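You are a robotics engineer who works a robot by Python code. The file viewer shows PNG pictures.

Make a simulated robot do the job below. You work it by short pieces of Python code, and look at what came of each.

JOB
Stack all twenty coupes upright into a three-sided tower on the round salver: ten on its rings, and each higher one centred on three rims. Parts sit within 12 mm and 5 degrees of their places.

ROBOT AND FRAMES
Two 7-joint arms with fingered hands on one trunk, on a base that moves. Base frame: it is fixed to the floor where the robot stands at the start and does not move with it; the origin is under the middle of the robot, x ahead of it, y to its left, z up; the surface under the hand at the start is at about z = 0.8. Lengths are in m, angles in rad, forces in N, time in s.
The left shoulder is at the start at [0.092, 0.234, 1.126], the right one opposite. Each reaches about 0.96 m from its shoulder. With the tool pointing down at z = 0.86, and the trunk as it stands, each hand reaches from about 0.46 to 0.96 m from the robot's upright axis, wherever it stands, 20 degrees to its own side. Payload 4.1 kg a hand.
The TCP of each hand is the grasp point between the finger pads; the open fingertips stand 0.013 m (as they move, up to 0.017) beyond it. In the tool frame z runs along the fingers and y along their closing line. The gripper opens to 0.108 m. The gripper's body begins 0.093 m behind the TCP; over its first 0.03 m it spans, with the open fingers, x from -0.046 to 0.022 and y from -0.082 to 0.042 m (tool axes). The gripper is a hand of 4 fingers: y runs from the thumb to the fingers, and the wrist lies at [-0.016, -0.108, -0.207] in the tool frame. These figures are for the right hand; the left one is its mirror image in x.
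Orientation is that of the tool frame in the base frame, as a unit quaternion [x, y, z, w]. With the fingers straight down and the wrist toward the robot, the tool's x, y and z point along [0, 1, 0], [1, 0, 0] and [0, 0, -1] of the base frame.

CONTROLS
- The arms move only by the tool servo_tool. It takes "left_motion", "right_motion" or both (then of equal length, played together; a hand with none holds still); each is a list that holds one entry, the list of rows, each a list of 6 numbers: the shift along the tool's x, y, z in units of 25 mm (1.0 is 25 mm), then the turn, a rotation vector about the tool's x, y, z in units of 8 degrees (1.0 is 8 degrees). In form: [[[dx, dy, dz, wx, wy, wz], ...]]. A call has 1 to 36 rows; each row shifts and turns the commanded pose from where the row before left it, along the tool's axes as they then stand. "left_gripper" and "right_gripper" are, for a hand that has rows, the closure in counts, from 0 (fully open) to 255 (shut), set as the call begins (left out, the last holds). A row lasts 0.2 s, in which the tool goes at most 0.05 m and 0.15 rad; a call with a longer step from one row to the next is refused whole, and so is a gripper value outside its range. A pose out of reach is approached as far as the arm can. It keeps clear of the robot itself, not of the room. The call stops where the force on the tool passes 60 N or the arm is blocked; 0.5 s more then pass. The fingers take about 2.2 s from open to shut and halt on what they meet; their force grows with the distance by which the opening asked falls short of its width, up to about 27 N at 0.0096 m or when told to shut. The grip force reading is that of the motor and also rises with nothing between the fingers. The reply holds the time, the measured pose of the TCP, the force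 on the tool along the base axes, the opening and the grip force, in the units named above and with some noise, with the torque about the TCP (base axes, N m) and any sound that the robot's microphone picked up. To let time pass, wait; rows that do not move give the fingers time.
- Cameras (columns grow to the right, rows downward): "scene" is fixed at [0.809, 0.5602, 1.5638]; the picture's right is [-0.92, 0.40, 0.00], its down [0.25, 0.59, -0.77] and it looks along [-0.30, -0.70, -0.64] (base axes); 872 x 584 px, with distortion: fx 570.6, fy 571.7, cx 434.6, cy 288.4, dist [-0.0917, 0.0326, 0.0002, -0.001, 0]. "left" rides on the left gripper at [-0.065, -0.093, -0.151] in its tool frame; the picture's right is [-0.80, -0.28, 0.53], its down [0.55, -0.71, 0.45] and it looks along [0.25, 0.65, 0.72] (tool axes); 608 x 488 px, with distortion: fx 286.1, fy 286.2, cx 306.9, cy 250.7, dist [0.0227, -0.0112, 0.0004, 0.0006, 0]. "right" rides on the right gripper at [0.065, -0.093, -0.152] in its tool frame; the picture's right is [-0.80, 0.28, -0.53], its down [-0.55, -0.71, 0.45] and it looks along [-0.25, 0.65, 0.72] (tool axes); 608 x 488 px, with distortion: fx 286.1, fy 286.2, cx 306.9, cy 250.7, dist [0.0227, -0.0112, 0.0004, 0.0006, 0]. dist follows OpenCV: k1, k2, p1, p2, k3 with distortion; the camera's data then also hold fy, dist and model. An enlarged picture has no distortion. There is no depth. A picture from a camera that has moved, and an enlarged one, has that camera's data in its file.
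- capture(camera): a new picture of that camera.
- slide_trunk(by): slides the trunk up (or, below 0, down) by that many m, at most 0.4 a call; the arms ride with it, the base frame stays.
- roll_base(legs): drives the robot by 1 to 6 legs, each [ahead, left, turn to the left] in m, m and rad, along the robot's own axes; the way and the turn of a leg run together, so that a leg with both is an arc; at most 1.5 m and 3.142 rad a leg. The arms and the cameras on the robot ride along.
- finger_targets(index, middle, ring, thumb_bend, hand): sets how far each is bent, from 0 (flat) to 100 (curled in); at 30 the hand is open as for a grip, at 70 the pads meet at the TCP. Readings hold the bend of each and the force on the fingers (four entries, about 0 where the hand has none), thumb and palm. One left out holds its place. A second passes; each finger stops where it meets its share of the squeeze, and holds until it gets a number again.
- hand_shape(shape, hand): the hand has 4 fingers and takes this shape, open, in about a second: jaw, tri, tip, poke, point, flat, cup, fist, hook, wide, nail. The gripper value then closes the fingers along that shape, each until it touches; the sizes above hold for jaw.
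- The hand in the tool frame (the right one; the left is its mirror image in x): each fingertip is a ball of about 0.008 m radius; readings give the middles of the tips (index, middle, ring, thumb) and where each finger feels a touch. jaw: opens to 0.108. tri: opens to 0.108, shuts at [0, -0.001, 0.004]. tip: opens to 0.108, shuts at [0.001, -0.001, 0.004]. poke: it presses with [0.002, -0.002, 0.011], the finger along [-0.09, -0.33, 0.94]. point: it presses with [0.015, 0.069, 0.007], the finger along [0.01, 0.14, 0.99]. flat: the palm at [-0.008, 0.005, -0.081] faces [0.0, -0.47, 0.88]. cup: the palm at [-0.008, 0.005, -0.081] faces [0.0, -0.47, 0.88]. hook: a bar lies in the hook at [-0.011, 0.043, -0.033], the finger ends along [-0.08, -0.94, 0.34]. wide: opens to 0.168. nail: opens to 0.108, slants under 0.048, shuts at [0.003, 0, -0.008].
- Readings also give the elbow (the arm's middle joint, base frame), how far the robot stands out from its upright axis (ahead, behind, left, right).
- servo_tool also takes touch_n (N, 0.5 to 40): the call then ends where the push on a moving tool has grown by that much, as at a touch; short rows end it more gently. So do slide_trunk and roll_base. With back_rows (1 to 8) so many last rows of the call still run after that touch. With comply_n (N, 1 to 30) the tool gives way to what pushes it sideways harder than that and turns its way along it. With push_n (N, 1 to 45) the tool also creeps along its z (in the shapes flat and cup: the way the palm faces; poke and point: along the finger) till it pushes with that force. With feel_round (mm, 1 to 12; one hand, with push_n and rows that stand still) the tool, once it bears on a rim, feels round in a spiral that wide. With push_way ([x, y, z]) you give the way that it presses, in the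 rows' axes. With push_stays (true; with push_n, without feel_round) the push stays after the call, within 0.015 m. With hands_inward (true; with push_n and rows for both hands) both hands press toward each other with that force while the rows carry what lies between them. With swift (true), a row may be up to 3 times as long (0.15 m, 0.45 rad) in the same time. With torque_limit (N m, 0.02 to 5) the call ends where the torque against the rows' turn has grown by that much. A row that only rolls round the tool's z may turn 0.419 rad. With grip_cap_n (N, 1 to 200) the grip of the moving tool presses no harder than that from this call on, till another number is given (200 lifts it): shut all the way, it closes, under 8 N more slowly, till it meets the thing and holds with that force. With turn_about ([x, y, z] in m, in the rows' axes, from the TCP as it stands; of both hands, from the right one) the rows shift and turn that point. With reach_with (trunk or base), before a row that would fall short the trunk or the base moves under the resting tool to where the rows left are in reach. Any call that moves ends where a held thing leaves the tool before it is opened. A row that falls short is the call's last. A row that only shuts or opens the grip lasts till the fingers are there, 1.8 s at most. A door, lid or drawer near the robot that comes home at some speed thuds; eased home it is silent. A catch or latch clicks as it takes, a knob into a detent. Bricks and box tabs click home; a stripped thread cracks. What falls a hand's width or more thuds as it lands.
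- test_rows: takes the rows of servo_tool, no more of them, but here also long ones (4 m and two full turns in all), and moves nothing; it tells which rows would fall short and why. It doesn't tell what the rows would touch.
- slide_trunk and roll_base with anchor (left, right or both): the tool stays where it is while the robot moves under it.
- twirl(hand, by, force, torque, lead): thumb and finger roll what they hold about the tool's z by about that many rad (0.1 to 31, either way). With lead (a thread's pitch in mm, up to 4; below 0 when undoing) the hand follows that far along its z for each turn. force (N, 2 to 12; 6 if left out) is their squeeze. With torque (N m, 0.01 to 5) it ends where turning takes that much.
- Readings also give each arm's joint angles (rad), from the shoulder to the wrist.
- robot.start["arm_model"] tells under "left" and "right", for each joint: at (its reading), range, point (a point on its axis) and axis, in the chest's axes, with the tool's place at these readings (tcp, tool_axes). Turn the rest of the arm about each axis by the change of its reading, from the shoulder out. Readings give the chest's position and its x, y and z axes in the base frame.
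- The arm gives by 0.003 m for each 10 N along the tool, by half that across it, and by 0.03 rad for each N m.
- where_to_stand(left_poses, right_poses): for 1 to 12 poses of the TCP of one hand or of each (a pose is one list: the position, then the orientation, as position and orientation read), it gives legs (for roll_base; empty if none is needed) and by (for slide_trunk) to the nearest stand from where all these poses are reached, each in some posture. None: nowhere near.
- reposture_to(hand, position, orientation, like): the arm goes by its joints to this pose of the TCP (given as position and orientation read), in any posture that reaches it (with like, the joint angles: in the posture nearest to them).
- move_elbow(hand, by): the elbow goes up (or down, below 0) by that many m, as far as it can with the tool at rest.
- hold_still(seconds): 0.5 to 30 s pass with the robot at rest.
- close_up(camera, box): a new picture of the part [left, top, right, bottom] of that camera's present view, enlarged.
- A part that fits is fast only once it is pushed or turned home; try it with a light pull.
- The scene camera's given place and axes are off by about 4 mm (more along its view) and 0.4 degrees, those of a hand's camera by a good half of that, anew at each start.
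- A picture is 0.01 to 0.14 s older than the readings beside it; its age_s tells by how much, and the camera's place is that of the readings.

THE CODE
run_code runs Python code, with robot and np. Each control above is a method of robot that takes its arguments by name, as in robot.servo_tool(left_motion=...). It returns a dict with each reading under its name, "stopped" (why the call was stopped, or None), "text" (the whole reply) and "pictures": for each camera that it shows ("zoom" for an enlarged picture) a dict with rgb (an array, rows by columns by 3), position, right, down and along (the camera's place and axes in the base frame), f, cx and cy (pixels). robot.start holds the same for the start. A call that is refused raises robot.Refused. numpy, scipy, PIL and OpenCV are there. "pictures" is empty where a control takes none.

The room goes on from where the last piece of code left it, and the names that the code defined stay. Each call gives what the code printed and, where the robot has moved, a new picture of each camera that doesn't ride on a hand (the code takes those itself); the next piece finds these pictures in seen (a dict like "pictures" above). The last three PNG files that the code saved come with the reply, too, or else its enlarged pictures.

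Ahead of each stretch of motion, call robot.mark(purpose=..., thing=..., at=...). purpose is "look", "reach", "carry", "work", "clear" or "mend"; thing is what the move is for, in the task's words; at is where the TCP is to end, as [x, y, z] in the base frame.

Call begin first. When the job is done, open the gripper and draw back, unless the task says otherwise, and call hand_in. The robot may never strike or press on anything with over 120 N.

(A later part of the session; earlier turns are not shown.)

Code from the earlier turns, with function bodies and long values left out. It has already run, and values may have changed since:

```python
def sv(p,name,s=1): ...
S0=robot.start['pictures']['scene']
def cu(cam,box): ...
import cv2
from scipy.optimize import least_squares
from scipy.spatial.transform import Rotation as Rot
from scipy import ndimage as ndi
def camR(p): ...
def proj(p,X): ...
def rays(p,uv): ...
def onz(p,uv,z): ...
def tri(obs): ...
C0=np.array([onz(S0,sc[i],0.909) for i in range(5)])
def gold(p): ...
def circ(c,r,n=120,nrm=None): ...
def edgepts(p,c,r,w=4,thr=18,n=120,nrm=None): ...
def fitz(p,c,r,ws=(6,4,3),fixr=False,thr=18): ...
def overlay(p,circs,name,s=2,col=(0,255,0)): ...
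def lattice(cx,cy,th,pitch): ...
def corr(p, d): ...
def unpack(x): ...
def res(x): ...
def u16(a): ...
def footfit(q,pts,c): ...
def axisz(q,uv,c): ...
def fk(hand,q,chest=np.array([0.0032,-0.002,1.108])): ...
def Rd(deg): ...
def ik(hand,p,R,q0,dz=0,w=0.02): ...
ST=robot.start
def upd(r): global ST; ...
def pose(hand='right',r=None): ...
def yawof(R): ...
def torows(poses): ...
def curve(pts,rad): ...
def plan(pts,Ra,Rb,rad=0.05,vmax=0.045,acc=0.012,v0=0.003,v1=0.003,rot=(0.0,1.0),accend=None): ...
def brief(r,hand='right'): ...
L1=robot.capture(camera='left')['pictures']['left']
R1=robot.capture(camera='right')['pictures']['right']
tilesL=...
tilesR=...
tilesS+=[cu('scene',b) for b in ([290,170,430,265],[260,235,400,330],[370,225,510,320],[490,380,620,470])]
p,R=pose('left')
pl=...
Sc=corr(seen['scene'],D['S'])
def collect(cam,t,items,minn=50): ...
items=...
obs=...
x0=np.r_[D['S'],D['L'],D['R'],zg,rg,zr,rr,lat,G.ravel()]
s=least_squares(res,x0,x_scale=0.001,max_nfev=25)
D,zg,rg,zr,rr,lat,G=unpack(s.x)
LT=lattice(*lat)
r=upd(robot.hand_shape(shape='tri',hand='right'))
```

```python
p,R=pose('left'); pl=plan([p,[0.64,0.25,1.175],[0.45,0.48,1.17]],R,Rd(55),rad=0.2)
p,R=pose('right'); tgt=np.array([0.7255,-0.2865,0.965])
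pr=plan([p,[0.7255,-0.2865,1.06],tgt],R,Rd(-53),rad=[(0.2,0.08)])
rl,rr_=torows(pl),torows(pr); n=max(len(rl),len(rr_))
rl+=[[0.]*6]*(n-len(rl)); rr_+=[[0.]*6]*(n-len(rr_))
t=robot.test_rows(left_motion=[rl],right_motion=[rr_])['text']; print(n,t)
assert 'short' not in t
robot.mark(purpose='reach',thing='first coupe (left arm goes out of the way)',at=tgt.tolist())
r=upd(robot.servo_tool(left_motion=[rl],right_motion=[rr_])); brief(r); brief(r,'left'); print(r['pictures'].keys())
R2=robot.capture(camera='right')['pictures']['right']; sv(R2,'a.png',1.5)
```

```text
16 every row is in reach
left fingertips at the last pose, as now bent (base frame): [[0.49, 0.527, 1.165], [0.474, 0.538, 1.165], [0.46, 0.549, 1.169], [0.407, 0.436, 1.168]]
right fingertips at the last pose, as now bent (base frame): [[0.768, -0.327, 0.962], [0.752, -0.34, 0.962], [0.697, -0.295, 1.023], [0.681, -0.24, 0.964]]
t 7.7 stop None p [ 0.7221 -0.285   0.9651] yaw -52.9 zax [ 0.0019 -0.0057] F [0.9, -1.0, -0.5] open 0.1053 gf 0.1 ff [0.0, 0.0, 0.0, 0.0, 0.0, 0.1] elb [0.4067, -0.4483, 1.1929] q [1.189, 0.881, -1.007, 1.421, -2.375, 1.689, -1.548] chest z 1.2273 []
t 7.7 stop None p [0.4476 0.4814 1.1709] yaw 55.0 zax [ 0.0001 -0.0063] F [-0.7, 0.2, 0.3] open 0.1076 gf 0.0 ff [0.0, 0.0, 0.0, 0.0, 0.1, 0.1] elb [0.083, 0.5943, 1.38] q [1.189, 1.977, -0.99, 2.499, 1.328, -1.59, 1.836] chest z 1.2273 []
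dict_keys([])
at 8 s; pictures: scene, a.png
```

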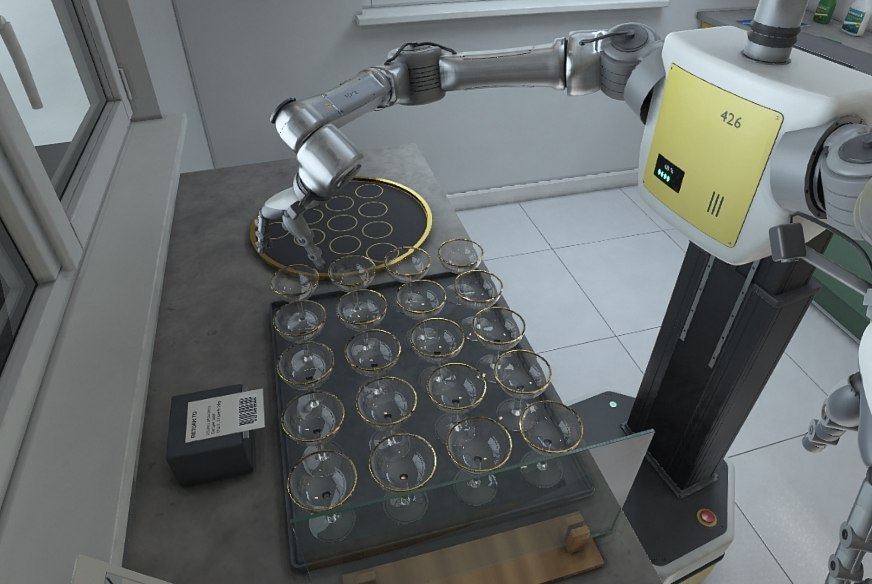

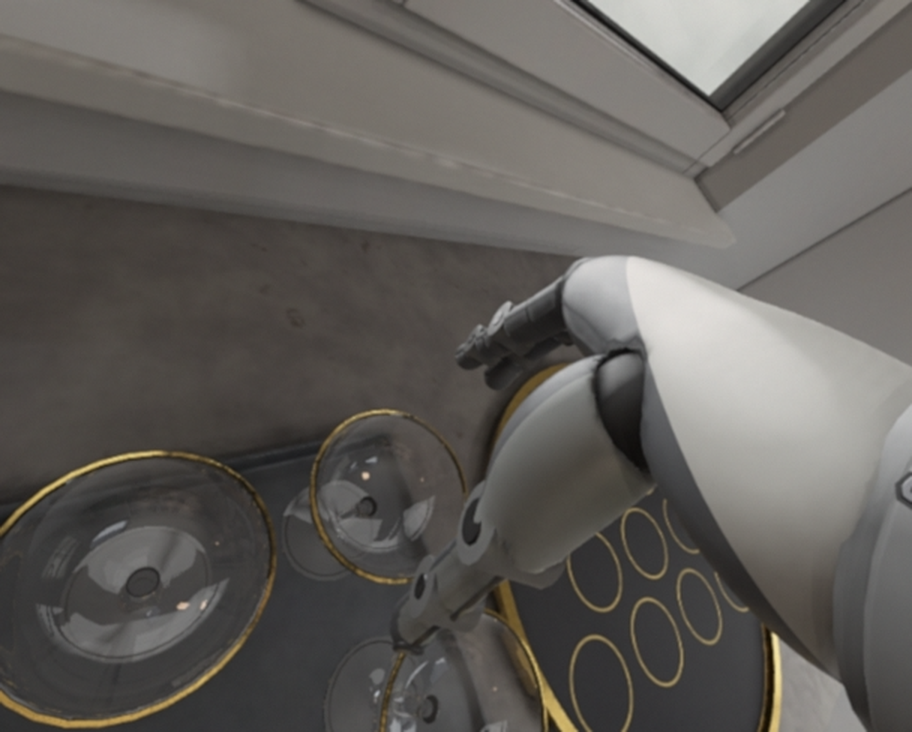

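```python
CMD=[pr[-1][0].copy(),pr[-1][1].copy()]   # my track of the commanded pose (offset to be estimated)
newR=[cu('right',b) for b in ([0,290,200,488],[190,255,350,400],[340,310,540,488],[230,380,380,488])]
items=[(('g',i,j),np.r_[G[i,j],zg],rg) for i in range(5) for j in range(4)]+[(('r',)+ij,np.r_[c,zr],rr) for ij,c in LT.items()]
def collect(cam,t,items,minn=45,w0=5):
    out=[]; k=t['f']/(570 if cam=='S' else 286); q=corr(t,D[cam]); H,W=t['rgb'].shape[:2]
    for key,c,r in items:
        if (np.array(c)-q['position'])@q['along']<0.05: continue
        uv=proj(q,circ(c,r,12))
        if ((uv[:,0]>0)&(uv[:,0]<W)&(uv[:,1]>0)&(uv[:,1]<H)).sum()<5: continue
        f=fitz(q,c,r,ws=(w0*k,4*k,3*k),thr=25)
        if f and f[2]>minn and abs(f[1]-r)<0.003 and f[3]<0.0005:
            out.append((cam,t,key,edgepts(q,f[0],f[1],3*k,25)))
    return out
no=[]
for t in newR: no+=collect('R',t,items,w0=10)
print([o[2] for o in no]); obs+=no
newS=[cu('scene',b) for b in ([260,280,420,390],[380,270,540,380],[310,170,440,260],[400,320,600,470])]
for t in newS: obs+=collect('S',t,items)
def camrays(t,e):
    return rays(t,e)@camR(t).T
def run_ba(obs,D,zg,rg,zr,rr,lat,G,sp=0.0005,sr=0.002,verbose=True):
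    pid={};O=[]
    for cam,t,key,e in obs:
        k=(cam,)+tuple(np.round(t['position'],4)) if cam!='S' else ('S',)
        if k not in pid: pid[k]=(len(pid),cam,np.array(t['position']),camR(t))
        idx=np.linspace(0,len(e)-1,20).astype(int)
        O.append((pid[k][0],key,camrays(t,e[idx])))
    PI=np.concatenate([[o[0]]*20 for o in O]); V=np.concatenate([o[2] for o in O])
    keys=sorted({o[1] for o in O}); KI=np.concatenate([[keys.index(o[1])]*20 for o in O]); npz=len(pid)
    def f(x):
        D_,zg_,rg_,zr_,rr2,lat_,G_=unpack(x[:66]); N=x[66:].reshape(-1,6); LL=lattice(*lat_)
        pos=np.zeros((npz,3));Rm=np.zeros((npz,3,3))
        for i,cam,p0,R0_ in pid.values():
            d=D_[cam]+N[i]*(cam!='S'); pos[i]=p0+d[:3]@R0_; Rm[i]=Rot.from_rotvec(d[3:]).as_matrix().T@R0_
        K=np.array([np.r_[G_[k[1],k[2]],zg_,rg_] if k[0]=='g' else np.r_[LL[k[1:]],zr_,rr2] for k in keys])[KI]
        v=np.einsum('ni,nij->nj',V,Rm[PI]); o=pos[PI]; P=o+v*((K[:,2]-o[:,2])/v[:,2])[:,None]
        e=(np.linalg.norm(P[:,:2]-K[:,:2],axis=1)-K[:,3])/0.0005
        out=[np.sign(e)*np.sqrt(np.log1p(e**2*4))/2, D_['S']/np.r_[.003,.003,.006,[np.radians(.3)]*3]]
        for k in 'LR': out.append(D_[k]/np.r_[.0018,.0018,.003,[np.radians(.2)]*3])
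        out.append(((G_-C0[...,:2])/0.05).ravel()); out.append((N/np.r_[[sp]*3,[sr]*3]).ravel())
        return np.concatenate(out)
    x0=np.r_[D['S'],D['L'],D['R'],zg,rg,zr,rr,lat,G.ravel(),np.zeros(6*npz)]
    s=least_squares(f,x0,x_scale=0.001,max_nfev=40)
    if verbose:
        print(s.cost,len(s.fun)); u=unpack(s.x[:66]); print(u[:6]); print(u[6].reshape(5,8)); print(s.x[66:].reshape(-1,6))
        print(np.sqrt(np.diag(np.linalg.inv(s.jac.T@s.jac)))[:28])
    return unpack(s.x[:66])
D,zg,rg,zr,rr,lat,G=run_ba(obs,D,zg,rg,zr,rr,lat,G); LT=lattice(*lat)
```

```text
[('g', 3, 0), ('g', 4, 0), ('r', 0, 2), ('r', 0, 3), ('r', 1, 1), ('r', 1, 2), ('r', 2, 1)]
178.25168474708713 3354
({'S': array([ 0.0017, -0.0009,  0.0017,  0.0026, -0.0013, -0.0007]), 'L': array([-0.0003, -0.001 ,  0.0046,  0.0001,  0.0044,  0.0006]), 'R': array([-0.0001, -0.0005, -0.0012, -0.0007,  0.003 , -0.0074])}, np.float64(0.9141982333604105), np.float64(0.043334037206957034), np.float64(0.809055323792207), np.float64(0.034837005272454695), array([ 0.5572, -0.5891, -2.8267,  0.0918]))
[[ 0.7819  0.1352  0.6771  0.1496  0.5723  0.1641  0.4675  0.1786]
 [ 0.7675  0.0303  0.6627  0.0448  0.5578  0.0593  0.4531  0.0738]
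 [ 0.753  -0.0744  0.6482 -0.0599  0.5434 -0.0455  0.4386 -0.0309]
 [ 0.7385 -0.1792  0.6337 -0.1647  0.5289 -0.1502  0.4242 -0.1356]
 [ 0.724  -0.2839  0.6192 -0.2694  0.5145 -0.255   0.4097 -0.2404]]
[[-0.     -0.      0.     -0.     -0.      0.    ]
 [-0.0001  0.0001  0.0004 -0.0003  0.0003  0.0009]
 [ 0.0001 -0.0002 -0.0003  0.0003  0.0012 -0.0007]
 [-0.0002 -0.0007 -0.0003  0.0004  0.0001 -0.0012]
 [ 0.      0.0007  0.0003 -0.0008  0.     -0.0008]
 [ 0.0001 -0.0001  0.      0.0002  0.0009 -0.0004]]
[0.0018 0.0015 0.0024 0.0002 0.0012 0.001  0.0013 0.0011 0.0014 0.0021 0.0018 0.0018 0.0011 0.001  0.0014 0.0014 0.0013 0.0015 0.0016 0.0001 0.0016 0.0001
 0.0007 0.0007 0.0015 0.0002 0.0013 0.0015]
at 8 s; pictures: 065_zoom.png, 066_zoom.png, 067_zoom.png
```

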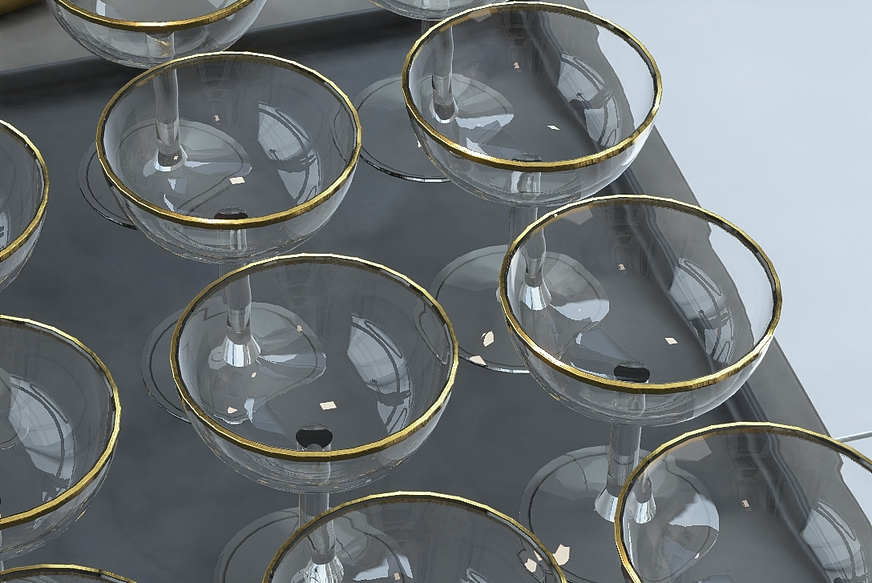

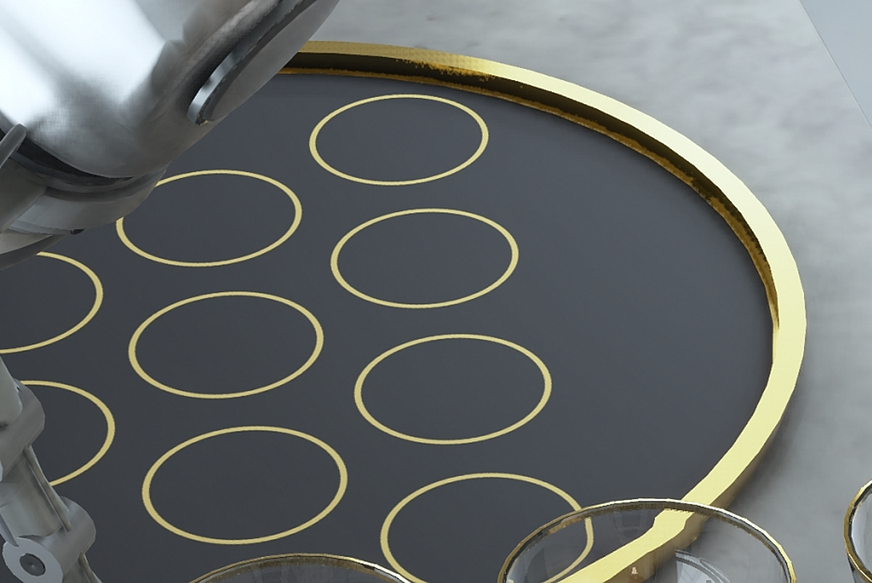

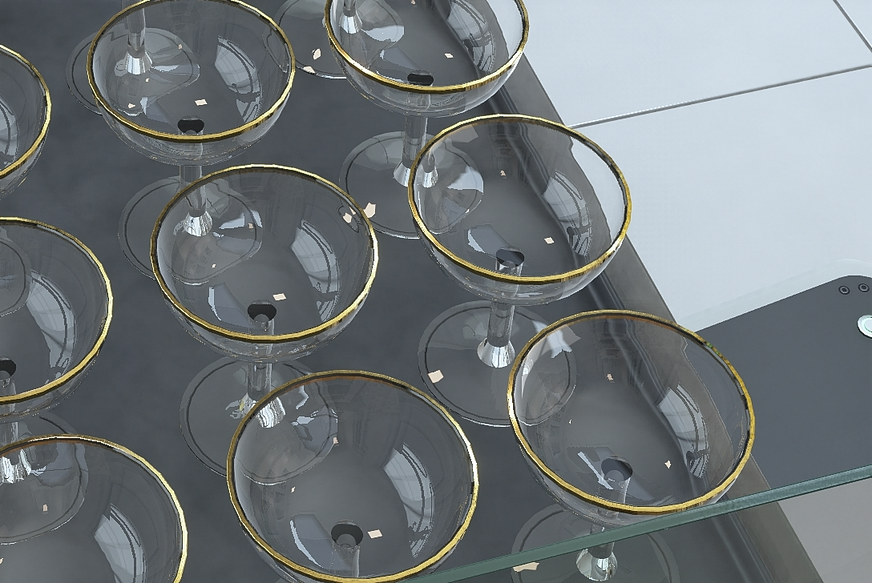

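```python
LOG=[]
def send(poses,extra=0,**kw):
    """poses start at the assumed present pose; rows are relative"""
    rows=torows(poses)+[[0.]*6]*extra
    r=upd(robot.servo_tool(right_motion=[rows],**kw)); return r
GC=np.array([-0.003,0,0])   # coupe axis in the tool frame
def tcp_for(xy,z,yaw): return np.r_[xy,z]-Rd(yaw)@GC
p,R=pose(); tgt=tcp_for(G[4,0],0.912,-53)
robot.mark(purpose='reach',thing='first coupe',at=tgt.tolist())
pl=plan([p,np.r_[tgt[:2],0.945],tgt],R,Rd(-53),rad=0.015,vmax=0.025)
r=send(pl); brief(r); print(tgt,len(pl))
a=cu('scene',[245,215,345,310]); b=cu('right',[200,200,400,440])
sv(a,'a.png');sv(b,'b.png',1.4)
```

```text
t 9.4 stop None p [ 0.7273 -0.2824  0.9133] yaw -53.0 zax [-0.0044  0.0006] F [-0.4, -0.5, 0.9] open 0.1053 gf 0.1 ff [0.1, 0.1, 0.0, 0.1, 0.1, 0.0] elb [0.4098, -0.4357, 1.1686] q [1.14, 0.833, -1.04, 1.36, -2.416, 1.609, -1.524] chest z 1.2273 []
[ 0.7264 -0.2821  0.912 ] 5
at 9 s; pictures: scene, a.png, b.png
```

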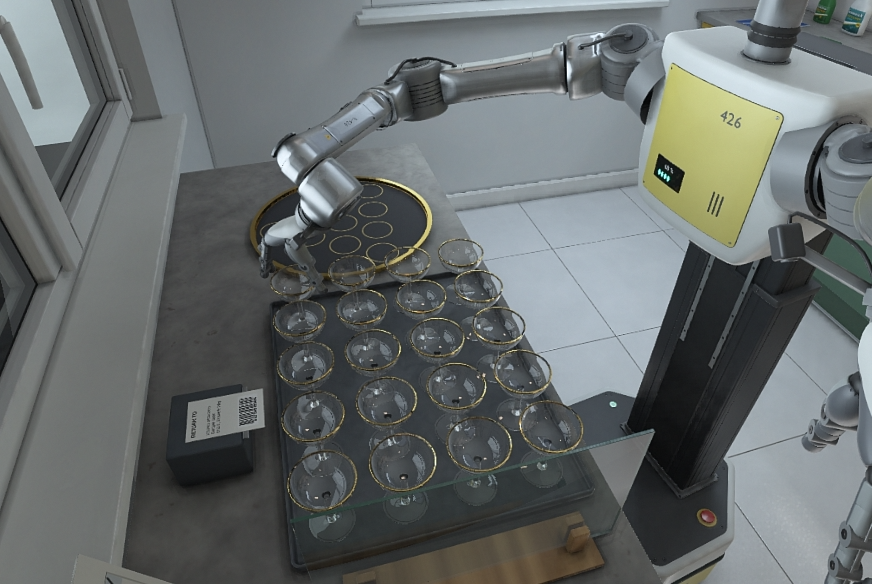

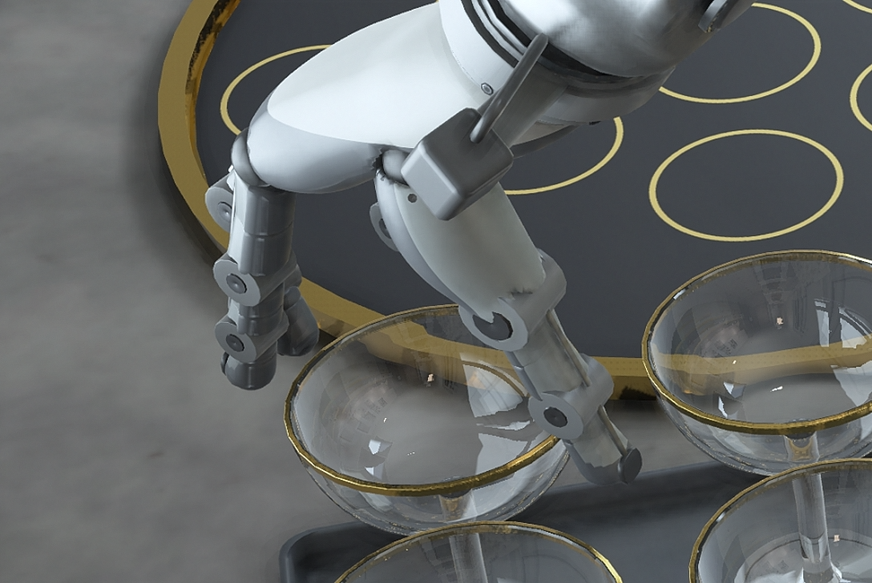

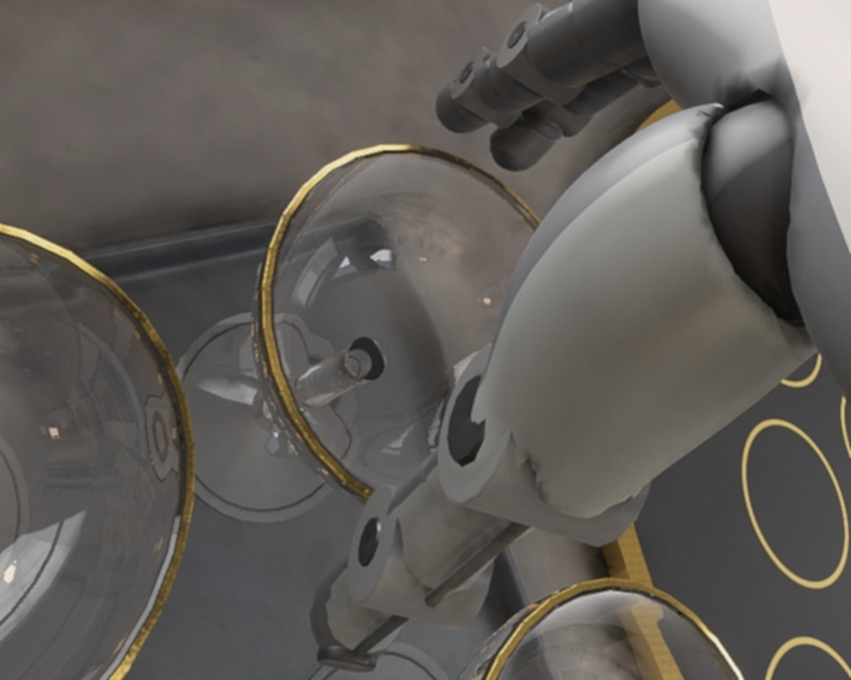

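```python
def tips(r=None):
    r=r or ST; p,R=pose('right',r); return p+np.array(r['right_fingertips'])@R.T
print(proj(corr(a,D['S']),tips()), proj(corr(b,D['R']),tips())*1.4)
p,R=pose()
r=upd(robot.servo_tool(right_motion=[[[0.]*6]],right_gripper=255,grip_cap_n=5)); print(r['text'])
a=cu('scene',[245,215,345,310]); b=cu('right',[200,200,400,440])
sv(a,'a.png');sv(b,'b.png',1.4)
```

```text
[[250.3073 370.4783]
 [294.0019 328.513 ]
 [470.4506 199.8264]
 [602.8088 458.4959]] [[458.8828 113.2236]
 [521.6721 149.7698]
 [715.8335 317.6261]
 [360.2748 609.1344]]
time: 10.9
left_position: [0.4478, 0.481, 1.1705]
left_orientation: [0.302, 0.953, -0.002, 0.001]
left_contact_force: [-1.0, -1.0, -0.2]
left_mean force: [-0.08, 0.03, 0.07]
left_wrist_torque: [0.0, -0.01, -0.01]
left_opening: 0.1076
left_gripper_force: 0.1
left_shape: jaw
left_bend: [30.0, 30.0, 30.0, 30.0]
left_finger forces: [0.0, 0.0, 0.0, 0.0, 0.0, 0.1]
left_fingertips: [[-0.0089, 0.061, 0.0041], [0.0097, 0.0616, 0.0041], [0.028, 0.0618, -0.0001], [0.0075, -0.0606, 0.0022]]
left_joint angles: [1.189, 1.977, -0.99, 2.501, 1.328, -1.59, 1.838]
left_elbow: [0.083, 0.5943, 1.38]
right_position: [0.7273, -0.2823, 0.9132]
right_orientation: [0.948, 0.317, -0.002, -0.001]
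right_contact_force: [0.2, -0.8, 0.4]
right_mean force: [-0.03, -0.04, 0.17]
right_wrist_torque: [-0.01, -0.02, -0.01]
right_opening: 0.0836
right_gripper_force: 5.0
right_shape: tri
right_bend: [39.0, 39.0, 95.0, 39.0]
right_finger forces: [0.6, 1.6, 0.0, 0.0, 2.5, 0.0]
right_fingertips: [[0.0105, 0.0492, 0.0053], [-0.009, 0.0492, 0.0039], [-0.0266, -0.0065, -0.0603], [-0.0055, -0.0488, 0.0027]]
right_touch: [[0.0062, 0.0442, 0.0007], [-0.0087, 0.0424, 0.0031], -, [-0.0059, -0.0419, 0.0011]]
right_joint angles: [1.14, 0.833, -1.04, 1.36, -2.416, 1.609, -1.524]
right_elbow: [0.4098, -0.4357, 1.1686]
right joints allow a turn about the tool's z of: [1.396, -1.222]
trunk travel left (down, up): [-0.735, 0.205]
robot x, y, heading: [-0.0007, 0.0005, 0.005]
stands out: [0.782, 0.289, 0.679, 0.514]
chest position: [0.0039, 0.0008, 1.2273]
chest axes: [[1.0, 0.0, -0.0036], [0.0, 1.0, -0.0008], [0.0036, 0.0008, 1.0]]
at 11 s; pictures: scene, a.png, b.png
```

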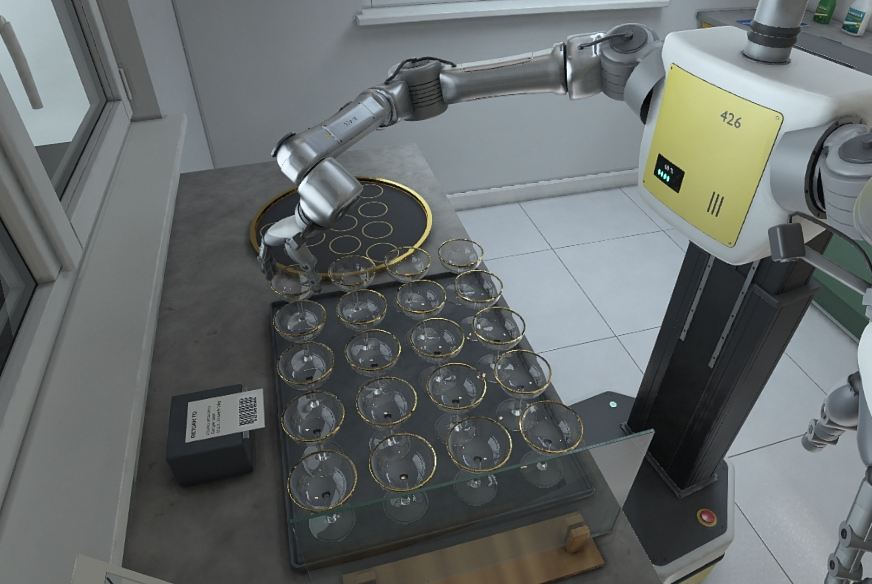

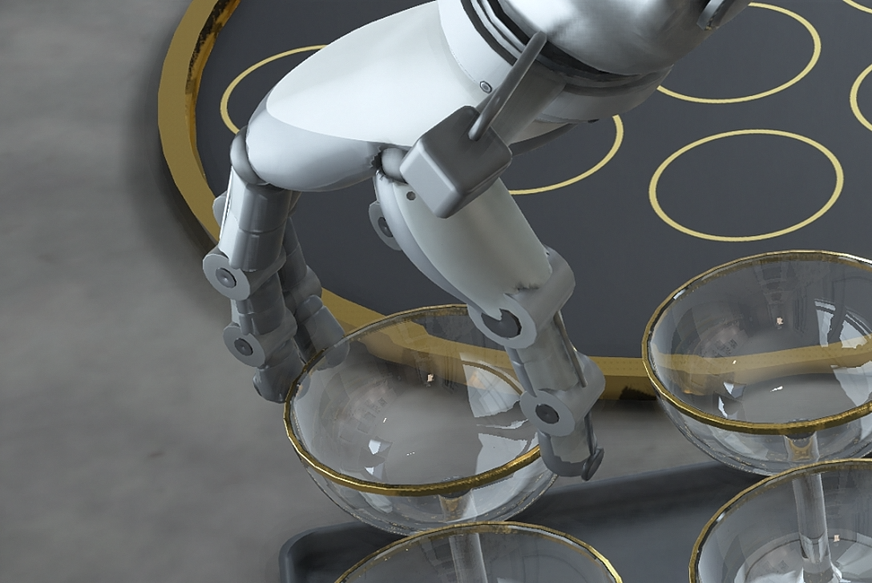

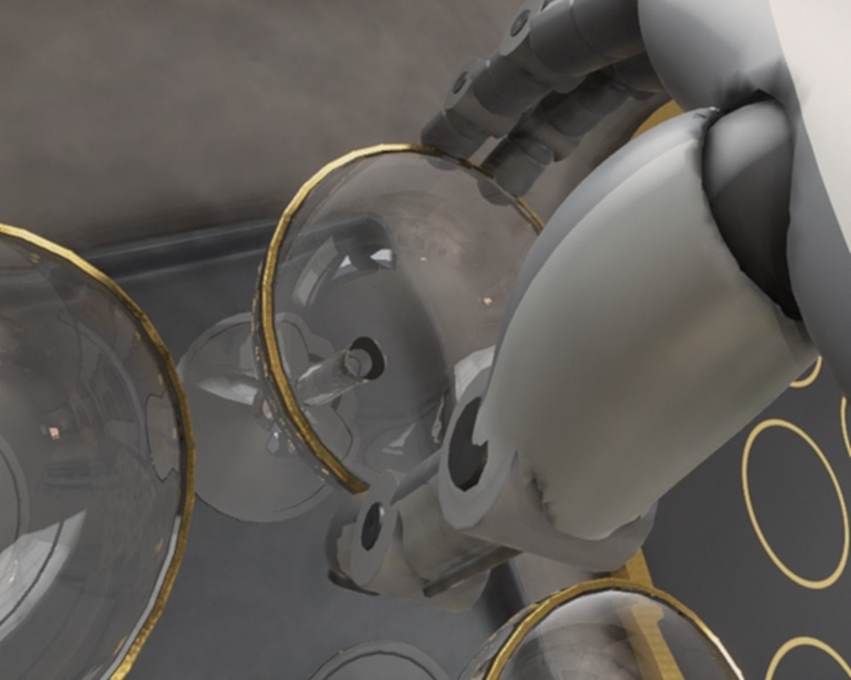

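```python
HG=zg-zr
def circ3(c,n,r,N=120):
    n=np.array(n,float)/np.linalg.norm(n); u=np.cross([0,1,0],n);u/=np.linalg.norm(u); v=np.cross(n,u)
    t=np.linspace(0,2*np.pi,N,endpoint=False); return c+r*(np.outer(np.cos(t),u)+np.outer(np.sin(t),v))
def edges3(q,c,n,r,w,thr=25,N=120,g=None):
    if g is None: g=ndi.gaussian_filter(gold(q),0.8)
    uv=proj(q,circ3(c,n,r,N)); t=np.roll(uv,-1,0)-np.roll(uv,1,0); t/=np.linalg.norm(t,axis=1)[:,None]
    nn=np.c_[t[:,1],-t[:,0]]; s=np.arange(-w,w+.01,0.5); out=[]; H,W=g.shape
    for a_,b_ in zip(uv,nn):
        qq=a_+s[:,None]*b_
        if qq.min()<0 or qq[:,0].max()>W-1 or qq[:,1].max()>H-1: continue
        v=ndi.map_coordinates(g,[qq[:,1],qq[:,0]],order=1); i=v.argmax(); base=np.percentile(v,20)
        if v[i]-base<thr: continue
        ww=np.clip(v-(base+v[i])/2,0,None); lab,_=ndi.label(ww>0); ww=ww*(lab==lab[i])
        if ww[0]>0 or ww[-1]>0: continue
        out.append(a_+b_*(ww@s)/ww.sum())
    return np.array(out).reshape(-1,2)
def rimres(q,v,c,n,r):
    o=q['position']; t=((c-o)@n)/(v@n); P=o+v*t[:,None]; return np.linalg.norm(P-c,axis=1)-r
def fit5(qs,c,n=(0,0,1),r=None,ws=(0.006,0.004,0.003),fixz=False,fixn=False):
    r=r or rg; c=np.array(c,float); c0=c.copy(); n=np.array(n,float); n0=n/n[2]; gs=[ndi.gaussian_filter(gold(q),0.8) for q in qs]
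    for w in ws:
        V=[]
        for q,g in zip(qs,gs):
            px=w*q['f']/((c-q['position'])@q['along']); e=edges3(q,c,n,r,px,g=g); V.append(rays(q,e) if len(e) else np.zeros((0,3)))
        if sum(map(len,V))<15: return None
        def f(x):
            nn=np.r_[x[3:5],1]; nn/=np.linalg.norm(nn)
            return np.concatenate([rimres(q,v,x[:3],nn,r) for q,v in zip(qs,V)])
        def ff(x):
            e=f(x)/0.0003
            return np.r_[np.sign(e)*np.sqrt(np.log1p(e*e)),(x[2]-c0[2])/(1e-5 if fixz else 0.02),(x[3:5]-n0[:2])/(1e-4 if fixn else 0.2)]
        s=least_squares(ff,np.r_[c,n[:2]/n[2]],x_scale=[1e-3]*3+[1e-2]*2)
        c=s.x[:3]; n=np.r_[s.x[3:5],1]; n/=np.linalg.norm(n)
    e=f(s.x); return dict(c=c,n=n,N=[len(v) for v in V],inl=int((abs(e)<0.0005).sum()),med=float(np.median(abs(e))),tilt=np.degrees(n[:2]).round(2))
def zoomS(c,half=0.06):
    S_=corr(S0,D['S']); uv=proj(S_,c)[0]; h=max(half*570/((c-S_['position'])@S_['along']),49)
    box=[max(0,uv[0]-1.45*h),max(0,uv[1]-h),min(872,uv[0]+1.45*h),min(584,uv[1]+h)]
    return corr(cu('scene',[int(round(v)) for v in box]),D['S'])
def zoomR(): return corr(cu('right',[215,230,395,400]),D['R'])
c=np.r_[G[4,0],zg]; qS=zoomS(c); qR=zoomR(); p,R=pose()
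for qs in ([qS],[qR],[qS,qR]):
    f=fit5(qs,c); print(f, 'tool',R.T@(f['c']-p))
print(fit5([qS],c,fixz=True))
```

```text
{'c': array([ 0.7232, -0.303 ,  0.899 ]), 'n': array([-0.0071,  0.0218,  0.9997]), 'N': [57], 'inl': 50, 'med': 0.00016187790509836902, 'tilt': array([-0.41,  1.25])} tool [-0.0157  0.0142  0.0142]
{'c': array([ 0.725 , -0.2847,  0.9129]), 'n': array([-0.0074,  0.0075,  0.9999]), 'N': [54], 'inl': 54, 'med': 5.842665445711728e-05, 'tilt': array([-0.42,  0.43])} tool [-0.0032  0.0005  0.0003]
{'c': array([ 0.7248, -0.2843,  0.9135]), 'n': array([-0.0081,  0.0024,  1.    ]), 'N': [57, 54], 'inl': 87, 'med': 0.00013936598208071083, 'tilt': array([-0.46,  0.14])} tool [-0.0032  0.0001 -0.0003]
{'c': array([ 0.7242, -0.2831,  0.9142]), 'n': array([ 0.0006, -0.003 ,  1.    ]), 'N': [57], 'inl': 44, 'med': 0.0001733267103754682, 'tilt': array([ 0.04, -0.17])}
at 11 s; pictures: 076_zoom.png, 077_zoom.png
```

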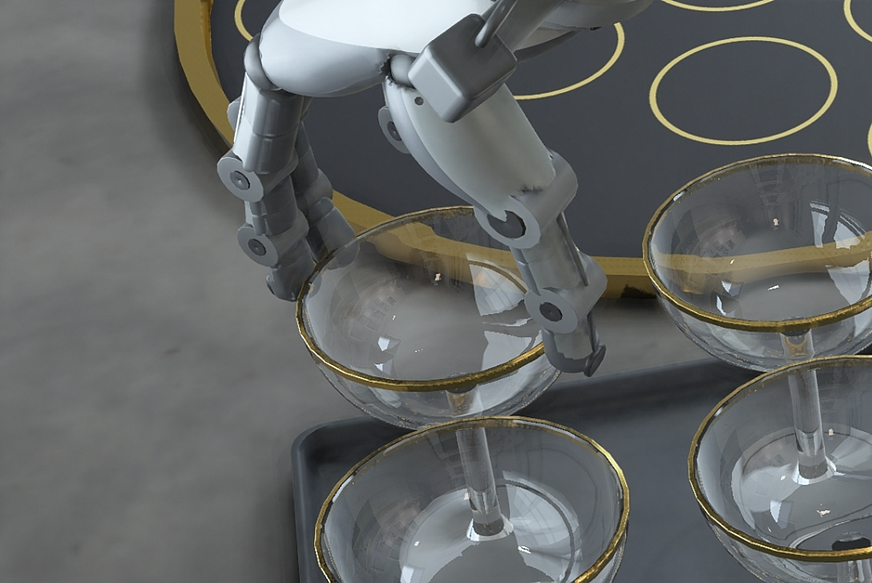

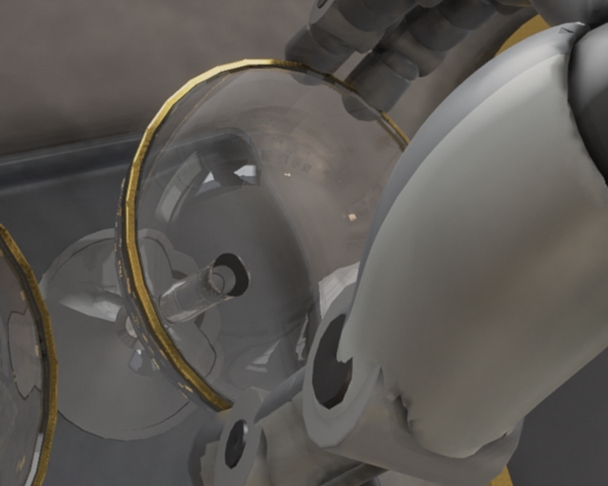

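```python
def inhand(save=None):
    q=zoomR(); p,R=pose()
    f=fit5([q],p+R@np.array([-0.003,0.0,0.0]),-R[:,2],ws=(0.008,0.005,0.003))
    if save: sv(q,save)
    return R.T@(f['c']-p),R.T@f['n'],f
ref=inhand(); print(ref[0],np.degrees(ref[1][:2]))
p,R=pose()
robot.mark(purpose='carry',thing='first coupe',at=[float(LT[0,1][0]),float(LT[0,1][1]),0.913])
r=upd(robot.servo_tool(right_motion=[torows([(p,R),(p,R)]+[(p+[0,0,z],R) for z in (0.002,0.007,0.014,0.02)])+[[0.]*6]*2],right_gripper=255,grip_cap_n=10)); brief(r)
print(r['right_mean force'],r['right_fingertips'],r['right_touch'])
h=inhand('b.png'); print(h[0],np.degrees(h[1][:2]),h[2])
sv(zoomS(h[2]['c']-[0,0,0.04],0.09),'a.png')
```

```text
[-0.0032  0.0005  0.0002] [-0.2607 -0.755 ]
t 12.8 stop None p [ 0.7277 -0.2821  0.9318] yaw -53.0 zax [-0.0044  0.0006] F [1.3, 0.3, -1.4] open 0.0813 gf 9.8 ff [4.0, 4.8, 0.1, 0.0, 9.3, 0.1] elb [0.4075, -0.4406, 1.1791] q [1.164, 0.848, -1.035, 1.375, -2.395, 1.634, -1.532] chest z 1.2273 []
[0.2, -0.19, -0.91] [[0.01, 0.047, 0.005], [-0.0089, 0.0486, 0.0042], [-0.0268, -0.0045, -0.0712], [-0.0043, -0.0479, 0.0026]] [[0.0071, 0.0431, 0.002], [-0.0088, 0.0426, 0.0031], None, [-0.0045, -0.042, 0.0005]]
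[-0.0045  0.002  -0.0006] [-1.2153 -0.8044] {'c': array([ 0.7253, -0.2865,  0.9324]), 'n': array([-0.021 , -0.0022,  0.9998]), 'N': [53], 'inl': 53, 'med': 5.225622842545963e-05, 'tilt': array([-1.2 , -0.12])}
at 13 s; pictures: scene, b.png, a.png
```

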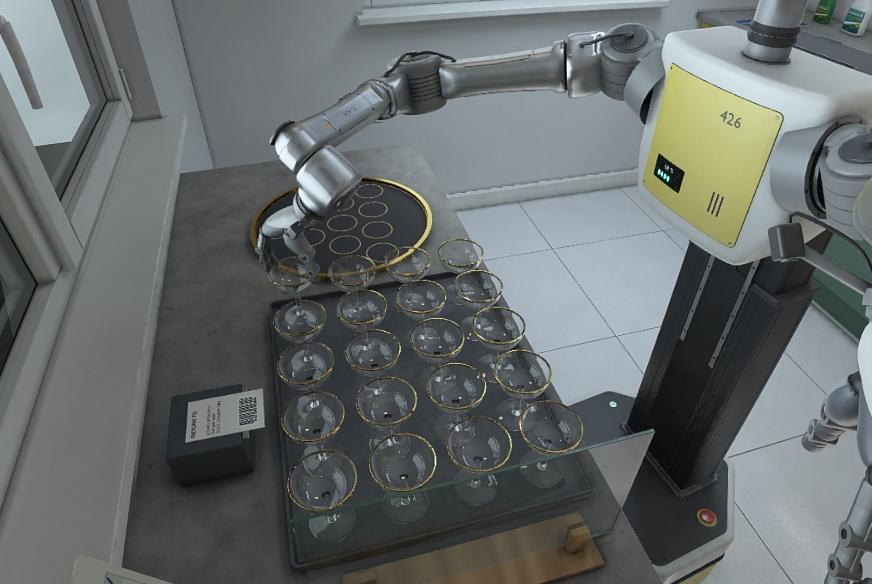

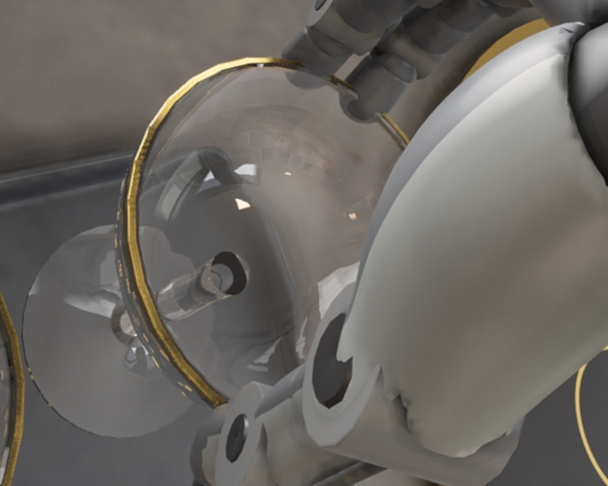

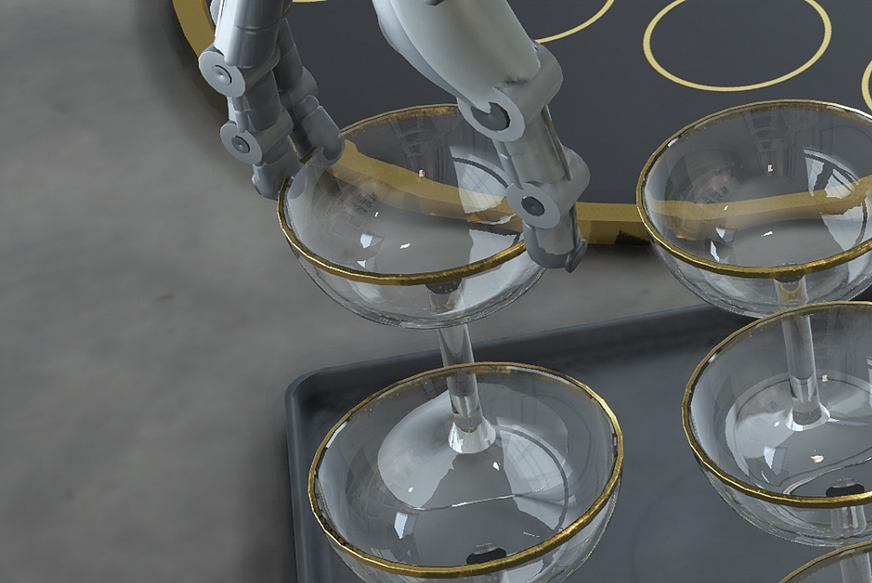

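```python
RF=0.033; HF=HG-0.0005
def footscore(q,gx,gy,cf,n,N=72):
    P=circ3(cf,n,RF,N); uv=proj(q,P); t=np.roll(uv,-1,0)-np.roll(uv,1,0); t/=np.linalg.norm(t,axis=1)[:,None]
    a=ndi.map_coordinates(gx,[uv[:,1],uv[:,0]],order=1,cval=0); b=ndi.map_coordinates(gy,[uv[:,1],uv[:,0]],order=1,cval=0)
    gn=abs(a*t[:,1]-b*t[:,0]); gt=abs(a*t[:,0]+b*t[:,1])
    return uv,np.clip(gn-1.5*gt,0,3)
def outside_bowl(q,c,n,uv,m=0.002):
    v=rays(q,uv); ok=np.ones(len(uv),bool)
    for d,r_ in ((0,0.044),(0.01,0.0424),(0.02,0.0385),(0.03,0.030)): ok&=rimres(q,v,c-n*d,n,r_)>m
    return ok
def fitglass(q,c,n,qS=None,save=None,span=0.010):
    f=fit5([q],c,n,ws=(0.008,0.005,0.003)); c,n=f['c'],f['n']
    gray=q['rgb'].astype(float).mean(2); gx=ndi.gaussian_filter(gray,1.0,order=(0,1)); gy=ndi.gaussian_filter(gray,1.0,order=(1,0))
    cf0=c-n*HF; e1,e2=np.array(q['right']),np.array(q['down'])
    vv=cf0-q['position']; vv/=np.linalg.norm(vv); e1=e1-vv*(e1@vv); e1/=np.linalg.norm(e1); e2=np.cross(vv,e1)
    uv,_=footscore(q,gx,gy,cf0,n,120); ok=outside_bowl(q,c,n,uv,0.003)
    t=np.roll(uv,-1,0)-np.roll(uv,1,0); t/=np.linalg.norm(t,axis=1)[:,None]; uv=uv[ok];t=t[ok]
    pxm=q['f']/((cf0-q['position'])@q['along']); sp=int(span*pxm)
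    dd=np.arange(-sp,sp+1); DX,DY=np.meshgrid(dd,dd)
    X=uv[:,0][:,None,None]+DX; Y=uv[:,1][:,None,None]+DY
    A=ndi.map_coordinates(gx,[Y,X],order=1); B=ndi.map_coordinates(gy,[Y,X],order=1)
    tx,ty=t[:,0][:,None,None],t[:,1][:,None,None]
    Sx=np.clip(abs(A*ty-B*tx)-1.5*abs(A*tx+B*ty),0,2.5).mean(0); Sx=ndi.gaussian_filter(Sx,1.2)
    iy,ix=np.unravel_index(Sx.argmax(),Sx.shape); fuv=uv+[dd[ix],dd[iy]]; score=Sx.max()
    vF=rays(q,fuv); vR=rays(q,edges3(q,c,n,rg,0.003*q['f']/((c-q['position'])@q['along'])))
    vS=None
    if qS is not None:
        e=edges3(qS,c,n,rg,0.004*qS['f']/((c-qS['position'])@qS['along'])); vS=rays(qS,e) if len(e)>15 else None
    def ff(x):
        nn=np.r_[x[3:5],1]; nn/=np.linalg.norm(nn)
        e=np.r_[rimres(q,vR,x[:3],nn,rg)/0.0002,rimres(q,vF,x[:3]-nn*HF,nn,RF)/0.0006]
        if vS is not None: e=np.r_[e,rimres(qS,vS,x[:3],nn,rg)/0.001]
        return np.sign(e)*np.sqrt(np.log1p(e*e))
    s=least_squares(ff,np.r_[c,n[:2]/n[2]],x_scale=[1e-3]*3+[1e-2]*2)
    c=s.x[:3]; n=np.r_[s.x[3:5],1]; n/=np.linalg.norm(n)
    if save:
        im=cv2.resize(q['rgb'],None,fx=1.5,fy=1.5,interpolation=cv2.INTER_CUBIC).copy()
        for u in (np.r_[proj(q,circ3(c,n,rg,36)),proj(q,circ3(c-n*HF,n,RF,36))]+.5)*1.5-.5: cv2.circle(im,(int(round(u[0])),int(round(u[1]))),1,(0,255,0),-1)
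        sv(im,save)
    return dict(c=c,n=n,foot=c-n*HG,score=round(float(score),2),nF=len(vF),nR=len(vR),rimmed=float(np.median(abs(rimres(q,vR,c,n,rg)))),tilt=np.degrees(n[:2]).round(2),tilt_rim=f['tilt'])
f0=fitglass(qR,np.r_[G[4,0],zg],[0,0,1],save='a.png'); print(f0)
p,R=pose(); q=zoomR(); f1=fitglass(q,p+R@GC,[0,0,1],save='b.png'); print(f1)
qS=zoomS(f1['c']-[0,0,0.04],0.09); print(fitglass(q,p+R@GC,[0,0,1],qS)); print(fit5([qS],f1['c'],fixz=True))
im=cv2.resize(qS['rgb'],None,fx=1.5,fy=1.5).copy()
for u in (np.r_[proj(qS,circ3(f1['c'],f1['n'],rg,36)),proj(qS,circ3(f1['foot'],f1['n'],RF,36)),proj(qS,[f1['c']-f1['n']*t for t in np.linspace(0.03,0.1,10)])]+.5)*1.5-.5: cv2.circle(im,(int(round(u[0])),int(round(u[1]))),1,(0,255,0),-1)
sv(im,'c.png')
```

```text
{'c': array([ 0.7249, -0.2841,  0.9138]), 'n': array([-0.0015,  0.0009,  1.    ]), 'foot': array([ 0.725 , -0.2842,  0.8087]), 'score': 1.43, 'nF': 63, 'nR': 54, 'rimmed': 5.4867601719753994e-05, 'tilt': array([-0.08,  0.05]), 'tilt_rim': array([-0.43,  0.43])}
{'c': array([ 0.7251, -0.2858,  0.9334]), 'n': array([-0.0173, -0.0102,  0.9998]), 'foot': array([ 0.7269, -0.2848,  0.8283]), 'score': 1.98, 'nF': 65, 'nR': 52, 'rimmed': 5.896445667553582e-05, 'tilt': array([-0.99, -0.58]), 'tilt_rim': array([-1.24, -0.1 ])}
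{'c': array([ 0.7253, -0.2868,  0.9313]), 'n': array([-0.0158, -0.0138,  0.9998]), 'foot': array([ 0.727 , -0.2853,  0.8261]), 'score': 1.98, 'nF': 65, 'nR': 52, 'rimmed': 0.00012024125744599518, 'tilt': array([-0.9 , -0.79]), 'tilt_rim': array([-1.24, -0.1 ])}
{'c': array([ 0.7244, -0.2834,  0.9334]), 'n': array([-0.0134, -0.0213,  0.9997]), 'N': [64], 'inl': 47, 'med': 0.0003159129028366646, 'tilt': array([-0.77, -1.22])}
at 13 s; pictures: a.png, b.png, c.png
```

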